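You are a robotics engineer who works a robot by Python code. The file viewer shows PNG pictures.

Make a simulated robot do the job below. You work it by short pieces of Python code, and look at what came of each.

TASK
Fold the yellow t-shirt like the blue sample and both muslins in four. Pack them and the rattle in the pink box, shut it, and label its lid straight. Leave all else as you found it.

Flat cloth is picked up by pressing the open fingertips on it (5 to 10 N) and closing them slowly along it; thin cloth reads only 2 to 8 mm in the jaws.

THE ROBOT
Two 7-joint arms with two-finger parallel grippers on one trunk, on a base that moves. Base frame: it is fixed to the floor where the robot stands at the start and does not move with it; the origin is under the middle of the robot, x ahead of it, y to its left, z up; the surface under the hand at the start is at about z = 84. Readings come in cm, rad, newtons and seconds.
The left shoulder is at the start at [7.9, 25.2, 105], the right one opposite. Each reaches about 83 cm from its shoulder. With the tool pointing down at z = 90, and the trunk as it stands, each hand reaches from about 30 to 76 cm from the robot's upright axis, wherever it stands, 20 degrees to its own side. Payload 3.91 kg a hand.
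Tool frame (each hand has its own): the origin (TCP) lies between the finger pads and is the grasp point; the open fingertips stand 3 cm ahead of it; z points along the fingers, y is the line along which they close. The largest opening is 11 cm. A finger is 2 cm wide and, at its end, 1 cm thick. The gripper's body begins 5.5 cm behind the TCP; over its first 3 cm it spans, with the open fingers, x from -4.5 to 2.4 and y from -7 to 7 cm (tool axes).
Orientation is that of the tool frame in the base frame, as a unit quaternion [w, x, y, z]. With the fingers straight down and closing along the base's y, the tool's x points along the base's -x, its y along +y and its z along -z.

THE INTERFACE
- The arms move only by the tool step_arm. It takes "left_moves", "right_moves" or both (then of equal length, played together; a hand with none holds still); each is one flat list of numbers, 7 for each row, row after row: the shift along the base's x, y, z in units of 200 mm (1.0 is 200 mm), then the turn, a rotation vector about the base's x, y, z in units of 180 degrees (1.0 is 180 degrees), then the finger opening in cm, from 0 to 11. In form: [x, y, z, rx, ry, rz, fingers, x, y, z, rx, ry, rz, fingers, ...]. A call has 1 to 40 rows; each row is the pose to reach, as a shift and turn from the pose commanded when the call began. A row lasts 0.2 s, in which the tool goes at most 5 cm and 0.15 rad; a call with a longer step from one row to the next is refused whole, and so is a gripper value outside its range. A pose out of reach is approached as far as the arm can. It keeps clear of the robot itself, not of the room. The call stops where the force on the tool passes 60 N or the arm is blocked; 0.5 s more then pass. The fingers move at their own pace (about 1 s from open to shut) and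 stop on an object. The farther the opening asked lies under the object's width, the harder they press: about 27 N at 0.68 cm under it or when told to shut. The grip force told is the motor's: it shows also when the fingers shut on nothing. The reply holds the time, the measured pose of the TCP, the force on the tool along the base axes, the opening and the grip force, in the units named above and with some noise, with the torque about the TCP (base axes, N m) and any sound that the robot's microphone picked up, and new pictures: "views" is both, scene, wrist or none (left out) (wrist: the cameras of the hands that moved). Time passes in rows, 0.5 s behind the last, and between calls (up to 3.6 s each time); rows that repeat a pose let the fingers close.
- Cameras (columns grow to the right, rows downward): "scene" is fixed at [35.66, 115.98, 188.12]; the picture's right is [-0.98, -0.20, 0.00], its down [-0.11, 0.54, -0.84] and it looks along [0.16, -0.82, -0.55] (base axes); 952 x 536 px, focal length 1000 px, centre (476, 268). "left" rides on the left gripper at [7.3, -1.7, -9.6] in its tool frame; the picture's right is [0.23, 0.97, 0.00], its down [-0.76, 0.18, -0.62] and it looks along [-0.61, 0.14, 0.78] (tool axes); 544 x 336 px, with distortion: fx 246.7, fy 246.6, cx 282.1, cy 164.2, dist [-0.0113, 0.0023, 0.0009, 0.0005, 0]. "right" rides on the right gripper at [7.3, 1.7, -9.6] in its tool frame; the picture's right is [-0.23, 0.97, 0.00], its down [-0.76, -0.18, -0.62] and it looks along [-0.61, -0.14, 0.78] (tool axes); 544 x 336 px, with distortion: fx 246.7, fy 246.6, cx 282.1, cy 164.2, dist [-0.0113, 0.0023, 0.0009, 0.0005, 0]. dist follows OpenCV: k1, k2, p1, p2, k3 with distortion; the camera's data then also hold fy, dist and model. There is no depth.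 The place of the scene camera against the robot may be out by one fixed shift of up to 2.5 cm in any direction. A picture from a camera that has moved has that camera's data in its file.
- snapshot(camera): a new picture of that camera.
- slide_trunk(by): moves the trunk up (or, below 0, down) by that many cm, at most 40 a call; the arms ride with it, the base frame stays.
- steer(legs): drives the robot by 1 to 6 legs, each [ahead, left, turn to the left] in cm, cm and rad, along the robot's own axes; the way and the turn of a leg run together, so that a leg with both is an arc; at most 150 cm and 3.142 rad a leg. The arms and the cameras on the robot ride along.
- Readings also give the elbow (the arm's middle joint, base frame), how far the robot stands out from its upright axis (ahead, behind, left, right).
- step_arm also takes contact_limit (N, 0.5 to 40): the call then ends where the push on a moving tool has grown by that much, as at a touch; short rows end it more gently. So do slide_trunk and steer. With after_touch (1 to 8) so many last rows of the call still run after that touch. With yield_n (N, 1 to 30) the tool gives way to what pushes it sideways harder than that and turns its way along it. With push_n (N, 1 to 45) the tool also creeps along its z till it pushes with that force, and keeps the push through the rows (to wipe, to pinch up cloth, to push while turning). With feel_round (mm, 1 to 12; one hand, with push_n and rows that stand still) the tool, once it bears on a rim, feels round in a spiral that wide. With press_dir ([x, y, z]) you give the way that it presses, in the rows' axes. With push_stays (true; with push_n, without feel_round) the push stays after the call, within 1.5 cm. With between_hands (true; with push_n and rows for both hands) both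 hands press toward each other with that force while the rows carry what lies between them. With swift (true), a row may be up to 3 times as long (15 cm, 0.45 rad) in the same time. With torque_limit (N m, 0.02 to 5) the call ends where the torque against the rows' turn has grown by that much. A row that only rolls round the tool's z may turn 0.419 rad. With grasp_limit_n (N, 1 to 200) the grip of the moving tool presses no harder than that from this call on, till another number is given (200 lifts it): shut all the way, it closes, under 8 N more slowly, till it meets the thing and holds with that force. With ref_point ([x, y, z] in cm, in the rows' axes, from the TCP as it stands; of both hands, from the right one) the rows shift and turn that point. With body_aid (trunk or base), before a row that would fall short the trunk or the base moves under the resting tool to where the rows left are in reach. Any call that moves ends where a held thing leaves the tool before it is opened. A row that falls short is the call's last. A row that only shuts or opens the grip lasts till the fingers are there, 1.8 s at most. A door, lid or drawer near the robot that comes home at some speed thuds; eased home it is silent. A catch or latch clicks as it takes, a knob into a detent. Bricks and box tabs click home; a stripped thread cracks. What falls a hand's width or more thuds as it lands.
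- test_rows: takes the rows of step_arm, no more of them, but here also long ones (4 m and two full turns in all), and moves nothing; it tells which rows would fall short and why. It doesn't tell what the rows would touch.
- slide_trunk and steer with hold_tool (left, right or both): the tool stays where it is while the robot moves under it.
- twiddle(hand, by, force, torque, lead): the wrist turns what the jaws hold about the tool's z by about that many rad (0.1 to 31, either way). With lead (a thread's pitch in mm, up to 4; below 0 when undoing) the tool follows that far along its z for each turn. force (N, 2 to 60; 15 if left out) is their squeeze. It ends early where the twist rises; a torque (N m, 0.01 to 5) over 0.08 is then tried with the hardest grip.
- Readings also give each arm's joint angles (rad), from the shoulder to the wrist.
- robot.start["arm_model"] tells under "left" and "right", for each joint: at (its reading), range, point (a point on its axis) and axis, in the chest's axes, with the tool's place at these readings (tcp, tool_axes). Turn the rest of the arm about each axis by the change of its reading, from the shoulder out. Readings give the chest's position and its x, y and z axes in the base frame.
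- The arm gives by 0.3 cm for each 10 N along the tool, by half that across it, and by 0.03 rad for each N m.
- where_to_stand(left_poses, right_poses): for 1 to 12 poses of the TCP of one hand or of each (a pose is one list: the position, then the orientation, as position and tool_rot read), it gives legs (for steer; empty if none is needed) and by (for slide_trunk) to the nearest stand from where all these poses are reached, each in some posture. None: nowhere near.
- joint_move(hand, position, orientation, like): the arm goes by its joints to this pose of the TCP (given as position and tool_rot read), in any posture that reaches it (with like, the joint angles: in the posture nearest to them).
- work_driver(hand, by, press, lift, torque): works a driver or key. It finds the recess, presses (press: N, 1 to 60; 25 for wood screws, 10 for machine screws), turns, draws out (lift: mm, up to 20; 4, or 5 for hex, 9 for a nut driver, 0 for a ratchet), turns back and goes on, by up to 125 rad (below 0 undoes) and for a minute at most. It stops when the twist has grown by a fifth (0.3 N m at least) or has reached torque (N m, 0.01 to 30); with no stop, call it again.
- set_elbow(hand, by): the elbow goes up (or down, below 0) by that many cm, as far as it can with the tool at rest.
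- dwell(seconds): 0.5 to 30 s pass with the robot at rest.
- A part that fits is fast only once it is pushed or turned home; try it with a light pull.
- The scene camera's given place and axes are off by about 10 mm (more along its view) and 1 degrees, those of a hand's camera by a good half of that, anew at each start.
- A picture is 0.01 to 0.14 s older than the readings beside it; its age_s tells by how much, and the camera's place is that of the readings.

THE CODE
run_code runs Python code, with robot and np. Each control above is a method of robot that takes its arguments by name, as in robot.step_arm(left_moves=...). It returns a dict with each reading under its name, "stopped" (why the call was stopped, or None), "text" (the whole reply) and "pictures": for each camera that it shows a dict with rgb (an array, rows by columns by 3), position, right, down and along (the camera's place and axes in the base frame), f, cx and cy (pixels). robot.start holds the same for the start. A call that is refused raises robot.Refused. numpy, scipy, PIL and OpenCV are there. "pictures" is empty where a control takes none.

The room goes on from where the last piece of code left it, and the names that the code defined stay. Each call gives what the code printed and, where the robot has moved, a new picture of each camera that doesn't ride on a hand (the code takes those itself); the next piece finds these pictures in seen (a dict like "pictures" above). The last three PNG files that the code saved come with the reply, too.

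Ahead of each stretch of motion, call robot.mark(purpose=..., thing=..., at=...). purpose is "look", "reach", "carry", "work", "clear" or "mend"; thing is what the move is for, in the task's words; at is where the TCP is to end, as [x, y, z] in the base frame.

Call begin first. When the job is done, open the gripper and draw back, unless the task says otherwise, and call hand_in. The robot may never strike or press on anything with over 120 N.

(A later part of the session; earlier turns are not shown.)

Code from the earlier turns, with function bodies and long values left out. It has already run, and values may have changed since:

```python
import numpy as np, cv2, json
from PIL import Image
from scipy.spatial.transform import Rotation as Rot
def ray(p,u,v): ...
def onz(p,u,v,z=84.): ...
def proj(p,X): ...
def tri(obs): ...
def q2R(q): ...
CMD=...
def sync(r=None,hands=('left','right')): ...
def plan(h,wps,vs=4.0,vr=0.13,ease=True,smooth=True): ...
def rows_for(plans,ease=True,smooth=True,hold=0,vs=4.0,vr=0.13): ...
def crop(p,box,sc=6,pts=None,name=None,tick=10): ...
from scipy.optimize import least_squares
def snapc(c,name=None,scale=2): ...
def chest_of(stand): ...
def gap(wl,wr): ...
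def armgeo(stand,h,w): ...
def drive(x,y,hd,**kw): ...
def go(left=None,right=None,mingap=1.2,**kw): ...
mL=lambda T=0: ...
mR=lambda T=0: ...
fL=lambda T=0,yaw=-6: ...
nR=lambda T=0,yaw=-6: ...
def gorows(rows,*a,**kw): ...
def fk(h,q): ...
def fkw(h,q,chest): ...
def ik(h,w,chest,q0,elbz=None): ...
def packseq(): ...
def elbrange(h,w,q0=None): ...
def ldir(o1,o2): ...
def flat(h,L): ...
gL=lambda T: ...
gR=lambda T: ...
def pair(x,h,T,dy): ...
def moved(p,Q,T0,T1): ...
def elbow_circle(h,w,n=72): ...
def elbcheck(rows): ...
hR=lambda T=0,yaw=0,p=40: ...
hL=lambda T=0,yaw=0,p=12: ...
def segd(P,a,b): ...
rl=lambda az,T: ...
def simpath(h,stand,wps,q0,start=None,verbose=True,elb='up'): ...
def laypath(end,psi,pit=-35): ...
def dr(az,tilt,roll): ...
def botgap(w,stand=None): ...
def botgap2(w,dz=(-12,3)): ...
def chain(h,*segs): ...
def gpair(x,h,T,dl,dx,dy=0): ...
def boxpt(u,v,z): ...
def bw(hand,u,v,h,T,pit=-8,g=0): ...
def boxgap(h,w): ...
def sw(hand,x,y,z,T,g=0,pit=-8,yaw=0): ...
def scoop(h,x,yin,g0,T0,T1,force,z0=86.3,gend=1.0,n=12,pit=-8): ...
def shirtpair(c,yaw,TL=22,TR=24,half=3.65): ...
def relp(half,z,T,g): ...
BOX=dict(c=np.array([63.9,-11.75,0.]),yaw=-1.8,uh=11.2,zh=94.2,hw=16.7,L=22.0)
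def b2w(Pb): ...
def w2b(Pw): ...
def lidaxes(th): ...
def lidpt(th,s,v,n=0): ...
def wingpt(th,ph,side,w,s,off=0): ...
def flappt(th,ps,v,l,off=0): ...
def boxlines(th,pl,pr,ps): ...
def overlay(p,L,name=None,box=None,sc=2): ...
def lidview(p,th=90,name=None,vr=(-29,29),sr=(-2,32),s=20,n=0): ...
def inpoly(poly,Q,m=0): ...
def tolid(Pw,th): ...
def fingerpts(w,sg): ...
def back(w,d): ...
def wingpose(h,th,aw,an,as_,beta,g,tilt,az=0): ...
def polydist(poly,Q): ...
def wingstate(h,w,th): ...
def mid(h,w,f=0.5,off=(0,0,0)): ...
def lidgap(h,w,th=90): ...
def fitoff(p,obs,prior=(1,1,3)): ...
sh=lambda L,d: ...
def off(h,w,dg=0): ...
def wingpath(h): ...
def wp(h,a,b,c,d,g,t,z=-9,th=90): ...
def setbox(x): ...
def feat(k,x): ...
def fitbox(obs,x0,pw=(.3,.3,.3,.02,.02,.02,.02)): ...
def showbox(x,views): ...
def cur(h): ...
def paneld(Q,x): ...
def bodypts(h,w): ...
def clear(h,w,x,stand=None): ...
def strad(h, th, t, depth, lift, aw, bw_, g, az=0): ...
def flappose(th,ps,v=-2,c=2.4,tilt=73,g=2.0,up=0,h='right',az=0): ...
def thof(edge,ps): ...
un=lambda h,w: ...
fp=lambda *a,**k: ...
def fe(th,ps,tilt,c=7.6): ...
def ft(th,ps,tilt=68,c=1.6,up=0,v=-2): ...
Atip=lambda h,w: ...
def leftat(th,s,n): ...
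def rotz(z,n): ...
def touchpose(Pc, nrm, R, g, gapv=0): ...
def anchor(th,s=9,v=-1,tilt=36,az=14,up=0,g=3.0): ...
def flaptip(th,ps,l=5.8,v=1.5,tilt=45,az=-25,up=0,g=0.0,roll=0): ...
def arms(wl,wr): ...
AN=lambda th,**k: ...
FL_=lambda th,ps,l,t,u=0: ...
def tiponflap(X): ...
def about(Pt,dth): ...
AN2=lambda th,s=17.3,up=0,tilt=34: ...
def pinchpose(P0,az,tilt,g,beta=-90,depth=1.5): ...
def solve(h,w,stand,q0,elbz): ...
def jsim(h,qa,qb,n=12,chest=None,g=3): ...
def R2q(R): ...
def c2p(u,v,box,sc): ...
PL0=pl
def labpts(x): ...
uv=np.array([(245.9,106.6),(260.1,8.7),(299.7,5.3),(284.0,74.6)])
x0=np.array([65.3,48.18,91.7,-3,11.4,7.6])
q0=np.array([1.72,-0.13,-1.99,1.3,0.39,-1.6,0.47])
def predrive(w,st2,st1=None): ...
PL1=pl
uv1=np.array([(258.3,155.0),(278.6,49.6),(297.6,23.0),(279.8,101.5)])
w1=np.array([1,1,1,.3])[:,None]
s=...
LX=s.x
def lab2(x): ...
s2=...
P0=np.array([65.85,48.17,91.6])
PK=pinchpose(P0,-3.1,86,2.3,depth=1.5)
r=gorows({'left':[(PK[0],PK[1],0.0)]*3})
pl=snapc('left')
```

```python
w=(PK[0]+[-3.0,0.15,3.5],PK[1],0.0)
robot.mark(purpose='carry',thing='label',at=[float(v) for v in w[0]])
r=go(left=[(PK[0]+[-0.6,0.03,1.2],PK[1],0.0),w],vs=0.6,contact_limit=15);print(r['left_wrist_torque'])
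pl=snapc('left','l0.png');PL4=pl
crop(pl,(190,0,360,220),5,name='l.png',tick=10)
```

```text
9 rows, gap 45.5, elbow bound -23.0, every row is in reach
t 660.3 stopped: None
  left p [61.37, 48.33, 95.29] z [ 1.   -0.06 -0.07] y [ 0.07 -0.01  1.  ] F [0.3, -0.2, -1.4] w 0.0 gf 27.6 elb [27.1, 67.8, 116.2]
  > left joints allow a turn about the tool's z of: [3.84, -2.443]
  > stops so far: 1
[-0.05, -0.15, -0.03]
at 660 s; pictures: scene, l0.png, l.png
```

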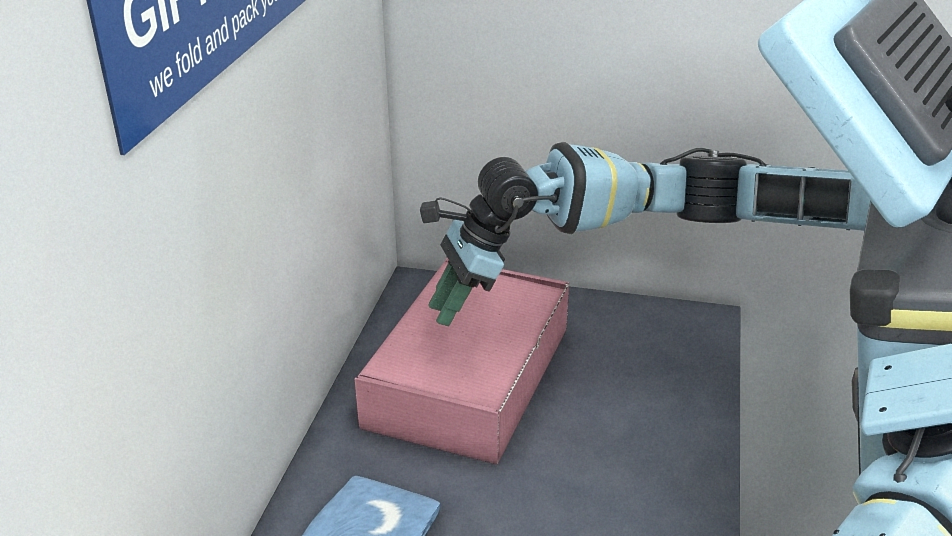

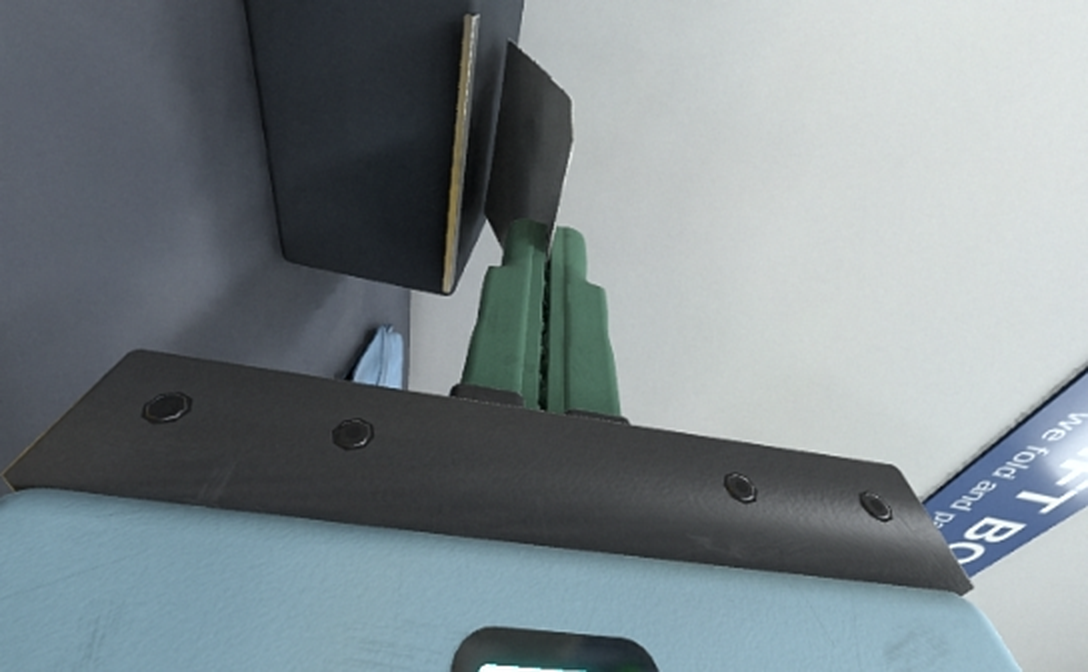

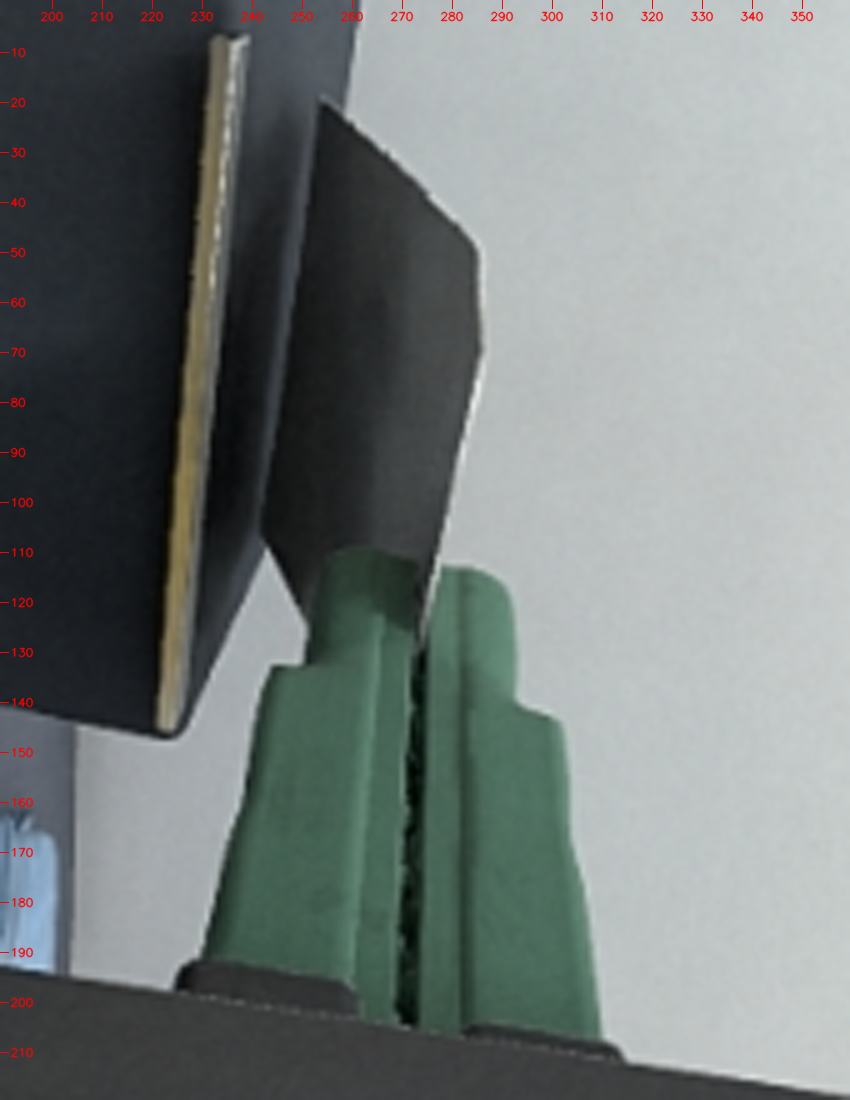

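```python
def ontoolx(p,u,v,w,xv):
    d=w[1].inv().apply(ray(p,u,v));o=w[1].inv().apply(np.array(p['position'])-w[0]);return o+d*(xv-o[0])/d[0]
wl=(np.array(r['left_position']),q2R(r['left_tool_rot']),0)
for nm,u,v,xv in [('nl',286,69,3.8),('k1',285.3,49,3.8),('k2',275,38,3.8),('fl',254,19,3.8),('fr',241.6,106.5,-3.8),('r',251,124,-3.8)]:
    t=ontoolx(PL4,u,v,wl,xv);print(nm,np.round(t,2),np.round(wl[0]+wl[1].apply(t),2))
im=crop(PL4,(225,5,300,135),9,tick=5)
im=np.clip((im/255.)**0.55*300-30,0,255).astype(np.uint8);Image.fromarray(im).save('l.png')
pr=snapc('right','r.png',2)
```

```text
nl [3.8  0.05 2.  ] [63.58 52.01 95.22]
k1 [3.8  0.09 5.69] [67.25 51.81 94.98]
k2 [ 3.8  -0.56  7.84] [69.35 51.69 94.17]
fl [ 3.8  -2.34 12.58] [73.94 51.45 92.05]
fr [-3.8  -2.24 12.36] [73.3  43.87 92.12]
r [-3.8  -1.05  9.43] [70.47 44.02 93.52]
at 660 s; pictures: l.png, r.png
```

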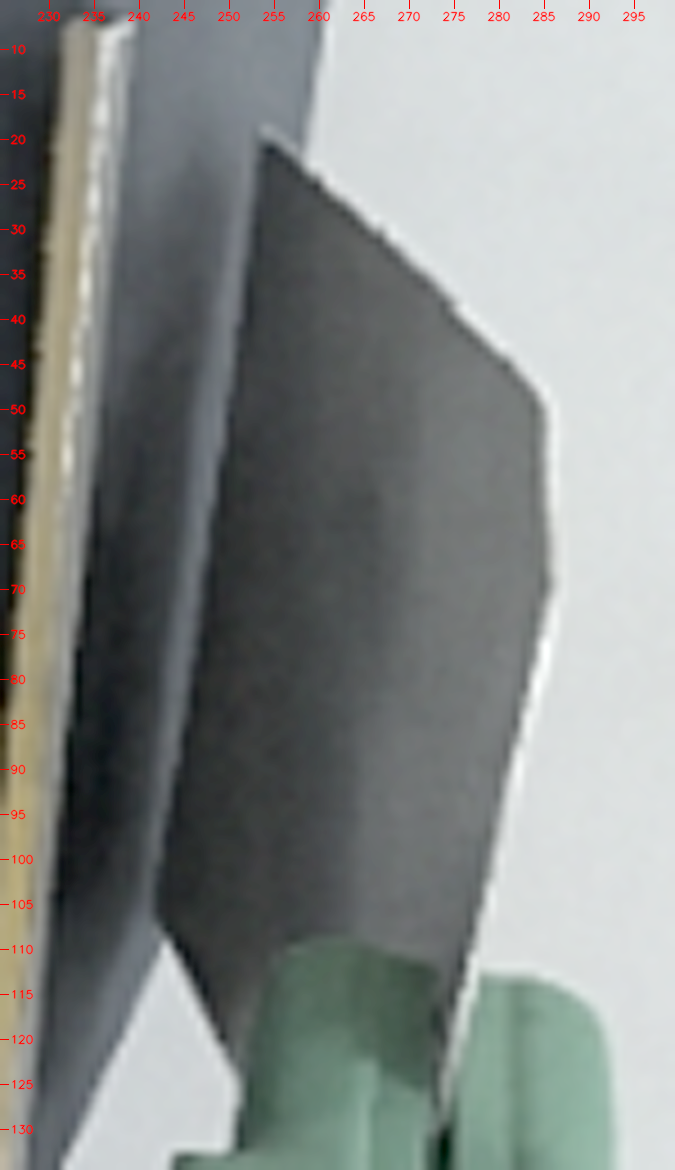

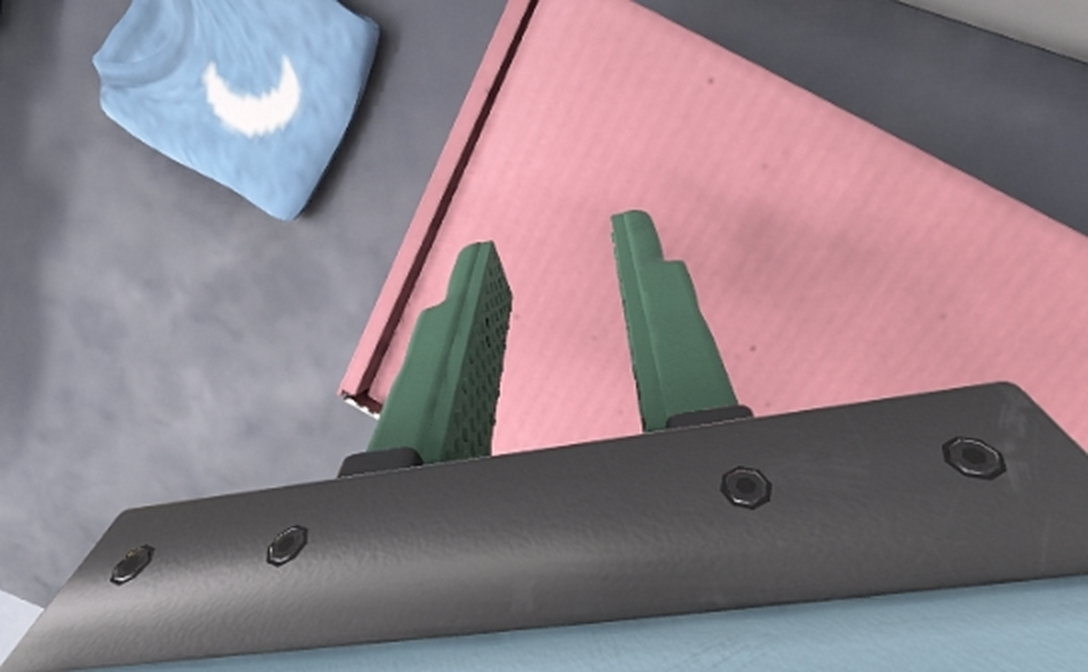

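```python
TH=-1.8
def lay(h,tilt,s_near=22.15/2+5.7,v=0,yaw=None,g=0):
    # label's near edge (tool z=2.0) h above the lid at s_near
    yaw=BOX['yaw'] if yaw is None else yaw
    return pinchpose(lidpt(TH,s_near,v)+[0,0,h],yaw,tilt,g,depth=0)[0]+0,None,None
def lay(h,tilt,s_near=22.15/2+5.7,v=0,yaw=None,g=0):
    yaw=BOX['yaw'] if yaw is None else yaw
    R=dr(yaw,tilt,90);return (lidpt(TH,s_near,v)+[0,0,h]-2.0*R.apply([0,0,1]),R,g)
def press(s,tilt=30,az=0,up=0,g=3.0,v=0):
    R=dr(BOX['yaw']+az,tilt,180);return touchpose(lidpt(TH,s,v),np.array([0,0,1.]),R,g,up)
print(np.round(CMD['right']['R'].as_matrix(),2),np.round(press(7.3,30,30)[1].as_matrix(),2))
LW=lay(2.0,78)
for st in [(3,12,-20,124.6),(4,12,-18,124.6),(4,11,-15,124.6),(4.5,10,-14,124.6),(4,12,-18,119)]:
    q,e,el=ik('left',LW,chest_of(st),q0,118);print(st,np.round(q,2),'e %.1f'%e,np.round(el))
    for tilt,az in[(30,0),(30,20),(36,20),(36,30)]:
        o=[]
        for s_ in(7.3,14.9):
            wr=press(s_,tilt,az);o.append(np.round(armgeo(st,'right',wr),1))
        print('    ',tilt,az,o,'gap %.1f'%gap(LW,press(7.3,tilt,az)))
```

```text
[[ 0.76  0.49  0.43]
 [ 0.42 -0.87  0.23]
 [ 0.49  0.   -0.87]] [[ 0.81  0.34  0.47]
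 [ 0.3  -0.94  0.17]
 [ 0.5   0.   -0.87]]
(3, 12, -20, 124.6) [ 1.74 -0.14 -2.2   1.33  0.25 -1.54  0.63] e 0.0 [ 43.  17. 118.]
     30 0 [array([ 60.4, -23.3]), array([ 53.1, -29.6])] gap 3.4
     30 20 [array([ 60.4, -25.2]), array([ 53.1, -31.7])] gap 3.3
     36 20 [array([ 58.8, -27.4]), array([ 51.5, -33. ])] gap 2.3
     36 30 [array([ 59.5, -27.7]), array([ 52.1, -33.6])] gap 2.7
(4, 12, -18, 124.6) [ 1.73 -0.19 -2.21  1.31  0.26 -1.54  0.63] e 0.0 [ 43.  17. 118.]
     30 0 [array([ 58.5, -25.6]), array([ 51.3, -30.9])] gap 3.4
     30 20 [array([ 58.5, -27.6]), array([ 51.2, -33. ])] gap 3.3
     36 20 [array([ 56.9, -29.4]), array([ 49.6, -34.2])] gap 2.3
     36 30 [array([ 57.6, -29.8]), array([ 50.3, -34.9])] gap 2.7
(4, 11, -15, 124.6) [ 1.73 -0.23 -2.22  1.3   0.25 -1.51  0.63] e 0.0 [ 42.  17. 118.]
     30 0 [array([ 57.3, -27.4]), array([ 50.1, -32.2])] gap 3.4
     30 20 [array([ 57.2, -29.5]), array([ 49.9, -34.4])] gap 3.3
     36 20 [array([ 55.6, -31.2]), array([ 48.3, -35.5])] gap 2.3
     36 30 [array([ 56.2, -31.7]), array([ 49. , -36.3])] gap 2.7
(4.5, 10, -14, 124.6) [ 1.73 -0.22 -2.21  1.34  0.23 -1.53  0.63] e 0.0 [ 43.  17. 118.]
     30 0 [array([ 56.4, -28.7]), array([ 49.3, -33.1])] gap 3.4
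     30 20 [array([ 56.3, -30.9]), array([ 49. , -35.4])] gap 3.3
     36 20 [array([ 54.6, -32.5]), array([ 47.4, -36.5])] gap 2.3
     36 30 [array([ 55.3, -33.1]), array([ 48. , -37.3])] gap 2.7
(4, 12, -18, 119) [ 2.   -0.19 -2.21  1.48  0.4  -1.59  0.66] e 0.0 [ 45.  16. 118.]
     30 0 [array([ 56.6, -27.7]), array([ 49.3, -32.3])] gap 3.4
     30 20 [array([ 56.6, -29.7]), array([ 49.1, -34.5])] gap 3.3
     36 20 [array([ 54.8, -31.4]), array([ 47.4, -35.7])] gap 2.3
     36 30 [array([ 55.5, -32. ]), array([ 48. , -36.4])] gap 2.7
at 660 s; pictures: none, as the robot has not moved
```

```python
w=(np.array([61.0,41.0,102.5]),dr(-4,82,90),0.0)
robot.mark(purpose='carry',thing='label',at=[float(v) for v in w[0]])
rows=rows_for({'left':plan('left',[(CMD['left']['p']+[-0.3,-1.2,3.5],mid('left',w,.4)[1],0.0),w],vs=2.5)});elbcheck(rows)
r=gorows(rows);print(r['left_joint angles'])
robot.mark(purpose='carry',thing='label',at=[65.6,30.3,102.5])
r=drive(4,12,-18)
pl=snapc('left','l.png');pr=snapc('right','r.png',2)
```

```text
left 
  0: low 91 up 123 j5 -0.66 j6 -1.22 j7 0.95 e0.0 d43
  1: low 91 up 124 j5 -0.62 j6 -1.19 j7 0.88 e0.0 d42
  2: low 91 up 125 j5 -0.56 j6 -1.18 j7 0.83 e0.0 d41
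  3: low 91 up 126 j5 -0.50 j6 -1.19 j7 0.79 e0.0 d40
  4: low 91 up 126 j5 -0.42 j6 -1.22 j7 0.76 e0.0 d39
  5: low 91 up 127 j5 -0.38 j6 -1.24 j7 0.76 e0.0 d39
6 rows, gap 36.8, elbow bound -23.0, every row is in reach
t 662.5 stopped: None
  left p [61.03, 41.03, 102.44] z [ 0.99 -0.07 -0.14] y [ 0.14 -0.01  0.99] F [0.4, 0.0, -1.1] w 0.0 gf 26.6 elb [28.9, 67.02, 117.99]
  > left joints allow a turn about the tool's z of: [3.665, -5.061]
  > stops so far: 1
[1.412, 1.175, -1.766, 2.04, -0.447, -1.087, 0.379]
t 664.1 stopped: None
  left p [65.47, 30.84, 102.45] z [ 0.98 -0.17 -0.14] y [ 0.13 -0.02  0.99] F [0.1, -0.2, -1.2] w 0.0 gf 26.6 elb [36.0, 59.71, 118.11]
  right p [65.65, -13.61, 105.62] z [ 0.45  0.19 -0.87] y [ 0.4  -0.92  0.  ] F [-0.2, 0.1, -0.1] w 3.15 gf 0.0 elb [27.8, -26.2, 118.5]
  > stops so far: 1
[3.74, 12.43, -0.317] [71.0, 28.0, 62.0, 38.0]
at 664 s; pictures: scene, l.png, r.png
```

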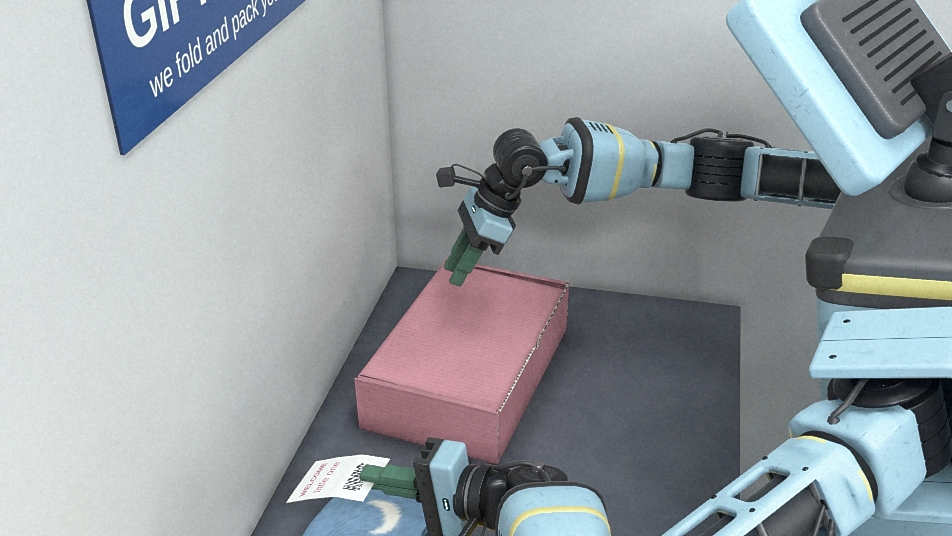

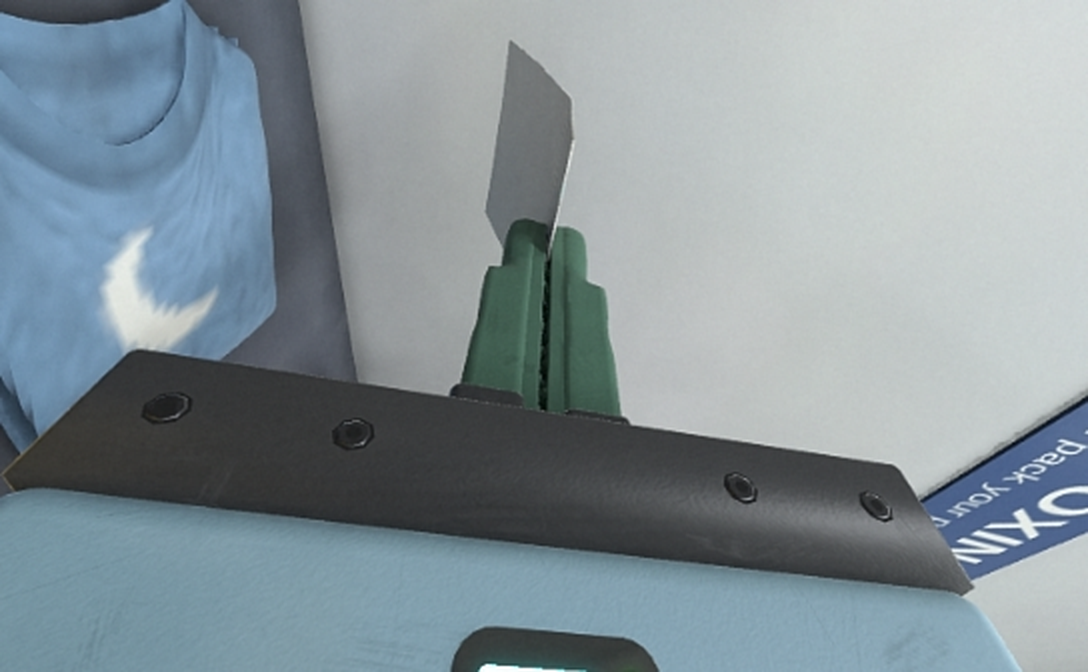

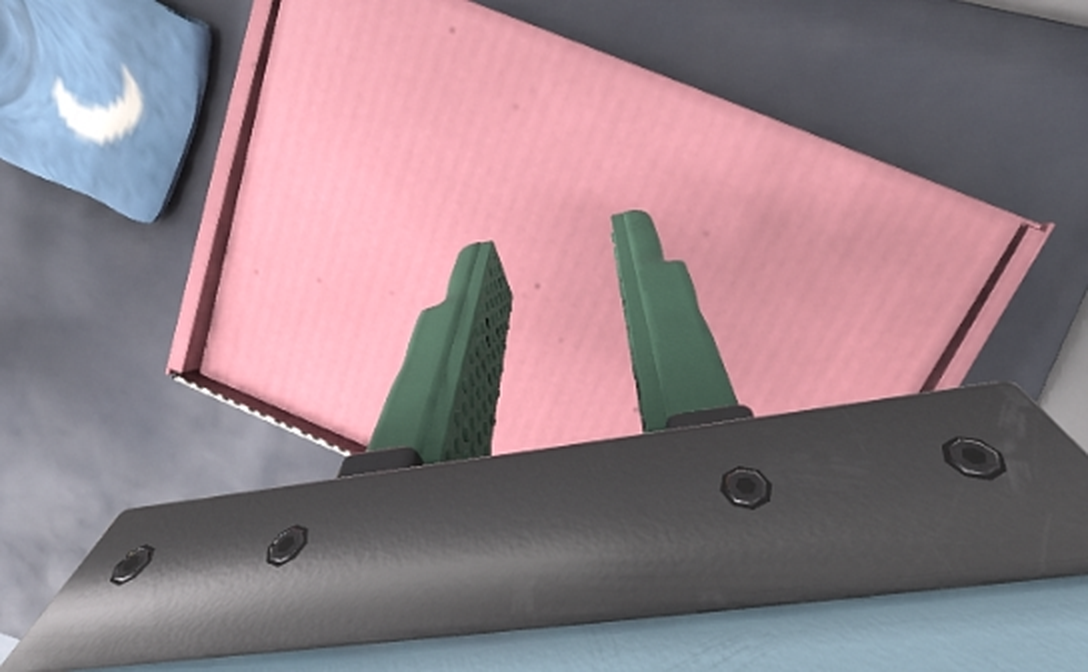

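```python
LH=off('left',lay(6.2,80,s_near=22.15/2+5.2))
RPs=press(7.3,28,0);RH=(RPs[0]+[-2.0,0.3,8.0],RPs[1],3.0)
via=(np.array([61.0,8.0,102.2]),mid('left',LH,.55)[1],0.0)
rows=rows_for({'left':plan('left',[via,LH],vs=3.2),'right':plan('right',[mid('right',RH,.7),RH])});elbcheck(rows)
print(np.round(LH[0],1),np.round(RH[0],1),min(arms(a,b) for a,b in zip(rows['left'],rows['right'])))
robot.mark(purpose='carry',thing='label',at=[float(v) for v in LH[0]])
r=gorows(rows);print(r['left_joint angles'],r['chest position'])
ps=snapc('scene');crop(ps,(340,230,600,480),5,name='s.png');pl=snapc('left','l.png');pr=snapc('right','r.png',2)
```

```text
left 
  0: low 91 up 127 j5 -0.35 j6 -1.28 j7 0.76 e0.0 d38
  2: low 91 up 128 j5 -0.20 j6 -1.42 j7 0.81 e0.0 d38
  4: low 91 up 129 j5 -0.02 j6 -1.51 j7 0.89 e0.0 d39
  6: low 92 up 130 j5 0.16 j6 -1.54 j7 0.96 e0.0 d41
  8: low 93 up 131 j5 0.34 j6 -1.51 j7 1.01 e0.0 d44
  10: low 94 up 130 j5 0.49 j6 -1.45 j7 1.02 e0.0 d48
  12: low 96 up 128 j5 0.61 j6 -1.38 j7 0.96 e0.0 d52
  14: low 98 up 126 j5 0.62 j6 -1.36 j7 0.85 e0.0 d55
right 
  0: low 111 up 134 j5 -0.47 j6 0.61 j7 -0.27 e0.0 d59
  2: low 110 up 134 j5 -0.58 j6 0.58 j7 -0.06 e0.0 d59
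  4: low 110 up 135 j5 -0.70 j6 0.57 j7 0.15 e0.0 d58
  6: low 109 up 135 j5 -0.80 j6 0.58 j7 0.36 e0.0 d58
  8: low 109 up 135 j5 -0.86 j6 0.60 j7 0.50 e0.0 d58
  10: low 109 up 135 j5 -0.90 j6 0.61 j7 0.59 e0.0 d58
  12: low 109 up 135 j5 -0.94 j6 0.63 j7 0.67 e0.0 d58
  14: low 109 up 135 j5 -0.96 j6 0.65 j7 0.73 e0.0 d58
[ 57.3 -11.8 100.1] [ 65.1 -12.8 105.1] 13.8
15 rows, gap 4.8, elbow bound -29.3, every row is in reach
t 667.5 stopped: None
  left p [57.3, -11.91, 100.17] z [ 0.97 -0.17 -0.17] y [ 0.17 -0.03  0.99] F [0.0, -0.1, -1.2] w 0.0 gf 27.3 elb [40.08, 21.38, 110.22]
  right p [65.09, -12.91, 105.05] z [ 0.46 -0.08 -0.88] y [-0.17 -0.98 -0.  ] F [0.1, -0.2, -0.3] w 3.15 gf 0.0 elb [28.59, -24.58, 118.68]
  > left joints allow a turn about the tool's z of: [2.793, -3.316]
  > right joints allow a turn about the tool's z of: [2.618, -3.84]
  > stops so far: 1
[1.347, -0.08, -1.669, 1.255, -0.232, -1.499, 0.176] [3.9, 12.46, 124.62]
at 668 s; pictures: scene, s.png, l.png, r.png
```

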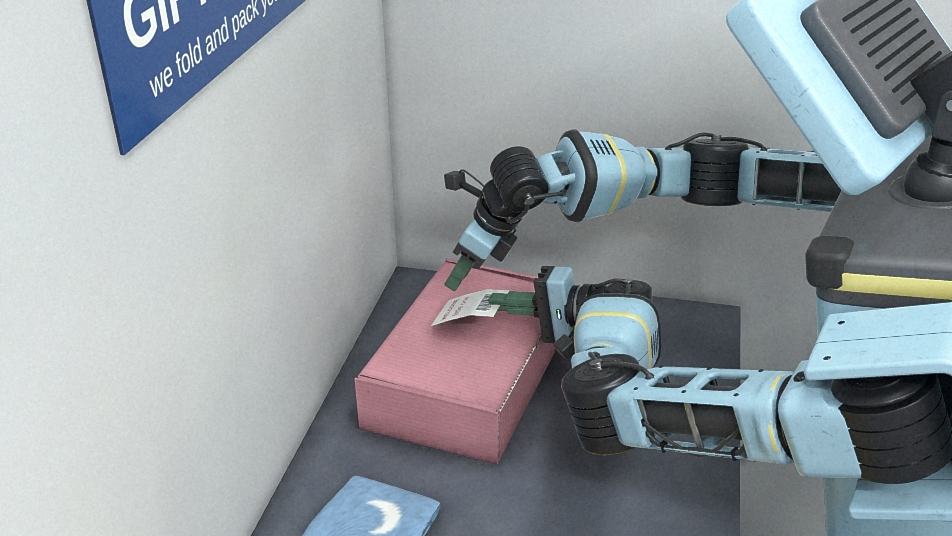

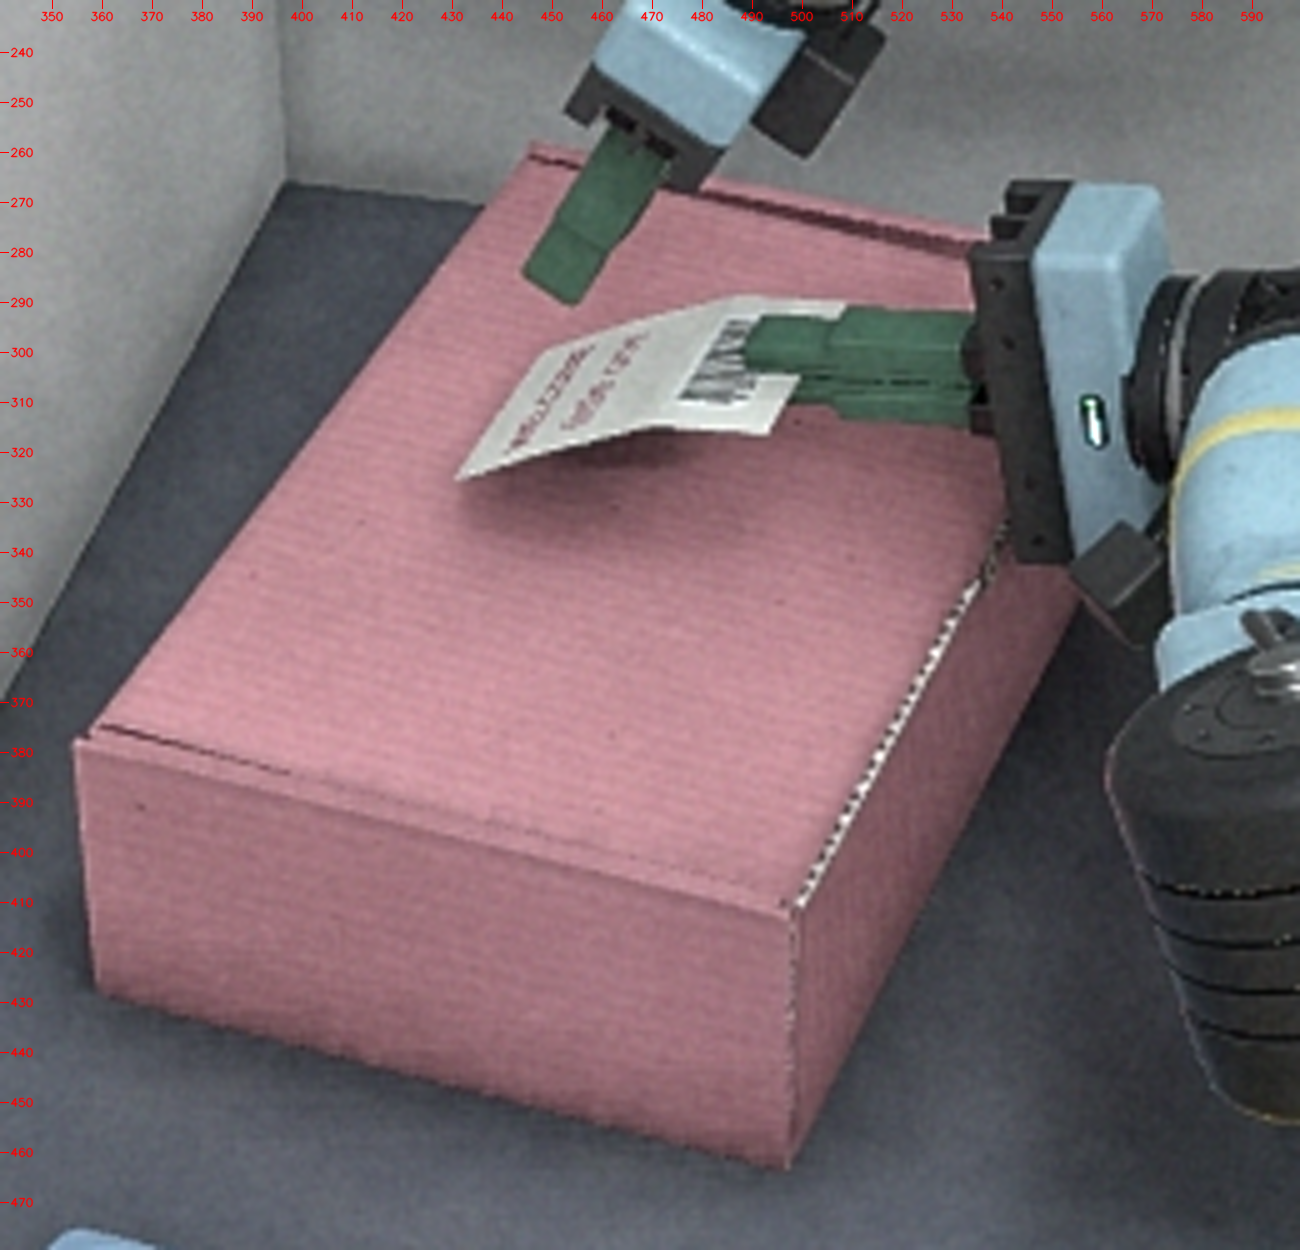

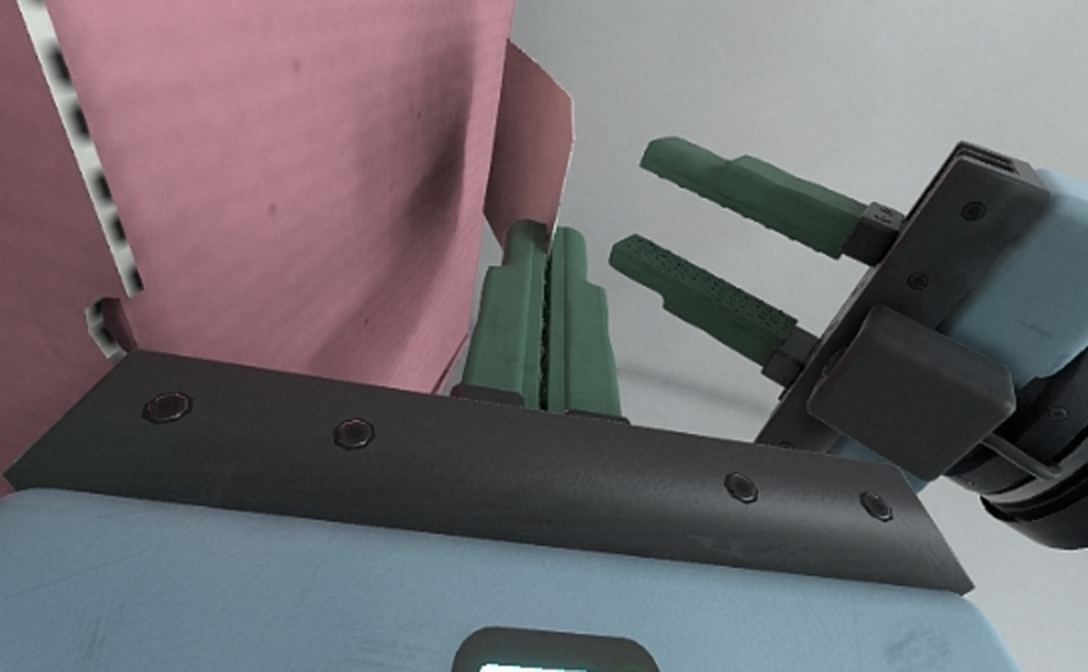

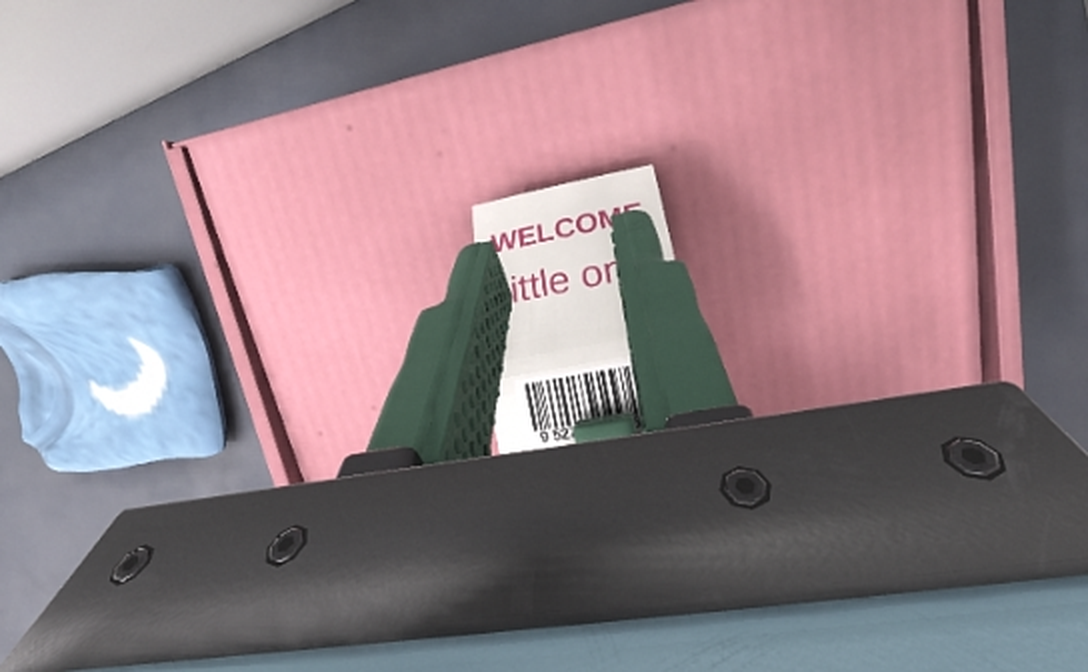

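```python
from scipy.ndimage import map_coordinates
def edge(p,a,b,n=30,hw=3,ch=None):
    a=np.array(a,float);b=np.array(b,float);im=p['rgb'].astype(float);g=im@np.array(ch if ch is not None else [.33,.33,.33])
    t=(b-a)/np.linalg.norm(b-a);nn=np.array([-t[1],t[0]]);o=np.arange(-hw,hw+.01,.25);out=[]
    for f in np.linspace(.08,.92,n):
        q=a+(b-a)*f+np.outer(o,nn);v=map_coordinates(g,[q[:,1],q[:,0]],order=3,mode='nearest');d=np.abs(np.gradient(v));d=np.maximum(d-.4*d.max(),0)
        out.append(a+(b-a)*f+nn*(d@o)/d.sum())
    return np.array(out)
def linez(p,E,z):
    P=np.array([onz(p,u,v,z) for u,v in E])[:,:2];m=P.mean(0);d=np.linalg.svd(P-m)[2][0]
    return np.round(m,2),round(float((np.degrees(np.arctan2(d[1],d[0]))+45)%90-45),2),round(float(np.abs((P-m)@[-d[1],d[0]]).max()),2)
h2=lambda u,v:(u/2-.25,v/2-.25)
PR1=pr
print('back edge',linez(pr,edge(pr,h2(187,147),h2(700,0),ch=[1,0,0]),94.3))
print('left outer',linez(pr,edge(pr,h2(163,142),h2(272,485),hw=2,ch=[1,0,0]),94.2))
print('right outer',linez(pr,edge(pr,h2(1003,0),h2(1023,385),hw=2,ch=[1,0,0]),94.2))
print('label far',linez(pr,edge(pr,h2(472,207),h2(653,165),ch=[0,1,0]),95.8))
sbx=(340,230,600,480)
for a,b in[((472,207),(456,481)),((653,165),(543,348))]:
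    print(tri([(pr,*h2(*a)),(ps,*c2p(*b,sbx,5))]))
wl=(np.array(r['left_position']),q2R(r['left_tool_rot']),0)
for t in([3.8,-2.3,12.5],[-3.8,-2.25,12.4],[3.8,0,2],[-3.8,0,2]): print(np.round(wl[0]+wl[1].apply(t),2),np.round(w2b(wl[0]+wl[1].apply(t)),2),np.round(proj(ps,wl[0]+wl[1].apply([t]))[0],1))
print(c2p(456,481,sbx,5),c2p(543,348,sbx,5),c2p(768,435,sbx,5),c2p(845,302,sbx,5))
for a in[(472,207),(653,165)]: print(np.round(w2b(onz(pr,*h2(*a),95.8)),2))
for a in[(163,142),(272,485),(1003,0),(1023,385),(700,0)]: print(np.round(w2b(onz(pr,*h2(*a),94.2)),2))
```

```text
back edge (array([ 75.85, -10.13]), -9.51, 0.02)
left outer (array([70.08,  4.85]), -9.3, 0.03)
right outer (array([ 62.26, -30.06]), -10.17, 0.01)
label far (array([ 69.23, -13.47]), -9.53, 0.03)
(array([69.85893454, -9.67271183, 95.81145263]), [array([-0.5, -0.8]), array([0.4, 0.1])])
(array([ 68.60686443, -17.04405385,  96.11185614]), [array([-0.6, -1. ]), array([0.5, 0. ])])
[ 69.69 -10.23  95.75] [ 4.59  3.32 95.75] [433.  324.2]
[ 68.3  -17.7   95.83] [ 4.51 -4.28 95.83] [451.4 298.5]
[59.89 -8.51 99.82] [-5.36  3.31 99.82] [491.6 315.4]
[ 58.59 -15.99  99.84] [-5.35 -4.29 99.84] [507.9 289.4]
(430.7, 325.7) (448.1, 299.1) (493.1, 316.5) (508.5, 289.9)
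[ 4.59  3.87 95.8 ]
[ 4.65 -3.64 95.8 ]
[10.79 18.28 94.2 ]
[-6.82 18.24 94.2 ]
[  8.01 -17.52  94.2 ]
[ -7.27 -17.48  94.2 ]
[10.68 -6.64 94.2 ]
at 668 s; pictures: none, as the robot has not moved
```

```python
FP=np.array([ontoolx(pl,*h2(u,v),wl,1.0) for u,v in[(510,225),(503,264),(486,268),(478,320),(463,383),(450,386)]]);print(np.round(FP,2))
BP=np.array([ontoolx(pl,*h2(u,v),wl,2.4) for u,v in[(135,350),(897,465)]]);print(np.round(BP,2))
def fing(w):
    P=np.r_[FP-[0,w[2]/2,0],[[0,FP[-1,1]-w[2]/2,-5.5]],[[0,-5.6,-5.5]]];P[:,0]=0
    return np.round(w2b(w[0]+w[1].apply(P))[:,[0,2]],2).tolist()
for hh,tl in((2.3,78),(2.0,78),(2.3,80)):
    w=off('left',lay(hh,tl,s_near=22.15/2+5.2));print(hh,tl,fing(w))
print(np.round(w2b(CMD['left']['p']+CMD['left']['R'].apply([0,0,2])),2))
# front rim in the left camera's picture
for a in[(45,10),(125,270)]: print(np.round(w2b(onz(pl,*h2(*a),94.1)),2))
```

```text
[[ 1.   -1.01  2.44]
 [ 1.   -1.01  0.4 ]
 [ 1.   -1.38  0.08]
 [ 1.   -1.31 -1.9 ]
 [ 1.   -1.34 -3.71]
 [ 1.   -1.55 -3.83]]
[[ 2.4  -5.18 -5.4 ]
 [ 2.4   5.4  -5.31]]
2.3 78 [[-5.14, 94.81], [-7.14, 95.23], [-7.53, 94.93], [-9.45, 95.41], [-11.23, 95.77], [-11.39, 95.59], [-13.02, 95.94], [-13.86, 91.97]]
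2.0 78 [[-5.14, 94.51], [-7.14, 94.93], [-7.53, 94.63], [-9.45, 95.11], [-11.23, 95.47], [-11.39, 95.29], [-13.02, 95.64], [-13.86, 91.67]]
2.3 80 [[-5.1, 94.82], [-7.11, 95.17], [-7.5, 94.86], [-9.43, 95.27], [-11.22, 95.56], [-11.37, 95.38], [-13.01, 95.67], [-13.72, 91.68]]
[-5.36 -0.36 99.79]
[-11.62   4.86  94.1 ]
[-11.76   1.35  94.1 ]
at 668 s; pictures: none, as the robot has not moved
```

```python
c=CMD['left'];Rb=Rot.from_euler('z',BOX['yaw'],degrees=True)
L1=(c['p']+Rb.apply([0.7,0.2,-1.65]),c['R'],0.0);L2=(c['p']+Rb.apply([0.08,0.2,-4.1]),c['R'],0.0)
RP1=press(6.9,28,0,0,3.15,0.3);R2=(RP1[0]+[-0.2,0,2.6],RP1[1],3.15)
robot.mark(purpose='carry',thing='label',at=[float(v) for v in L2[0]])
rows=rows_for({'left':plan('left',[L1,L2],vs=0.55),'right':plan('right',[mid('right',R2,.4),R2])})
r=gorows(rows,contact_limit=6)
ps=snapc('scene');crop(ps,(400,250,560,370),8,name='s.png');pl=snapc('left','l.png');pr=snapc('right','r.png',2)
```

```text
9 rows, gap 5.0, elbow bound -27.1, every row is in reach
t 670.3 stopped: None
  left p [57.42, -11.69, 96.0] z [ 0.97 -0.17 -0.17] y [ 0.17 -0.03  0.98] F [0.3, -0.3, -1.0] w 0.0 gf 27.1 elb [38.8, 21.11, 108.2]
  right p [67.35, -13.02, 99.67] z [ 0.46 -0.08 -0.88] y [-0.17 -0.99  0.  ] F [-0.2, -0.4, 0.0] w 3.15 gf 0.1 elb [29.4, -21.4, 116.89]
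  > left joints allow a turn about the tool's z of: [2.793, -3.142]
  > right joints allow a turn about the tool's z of: [2.618, -3.665]
  > stops so far: 1
at 670 s; pictures: scene, s.png, l.png, r.png
```

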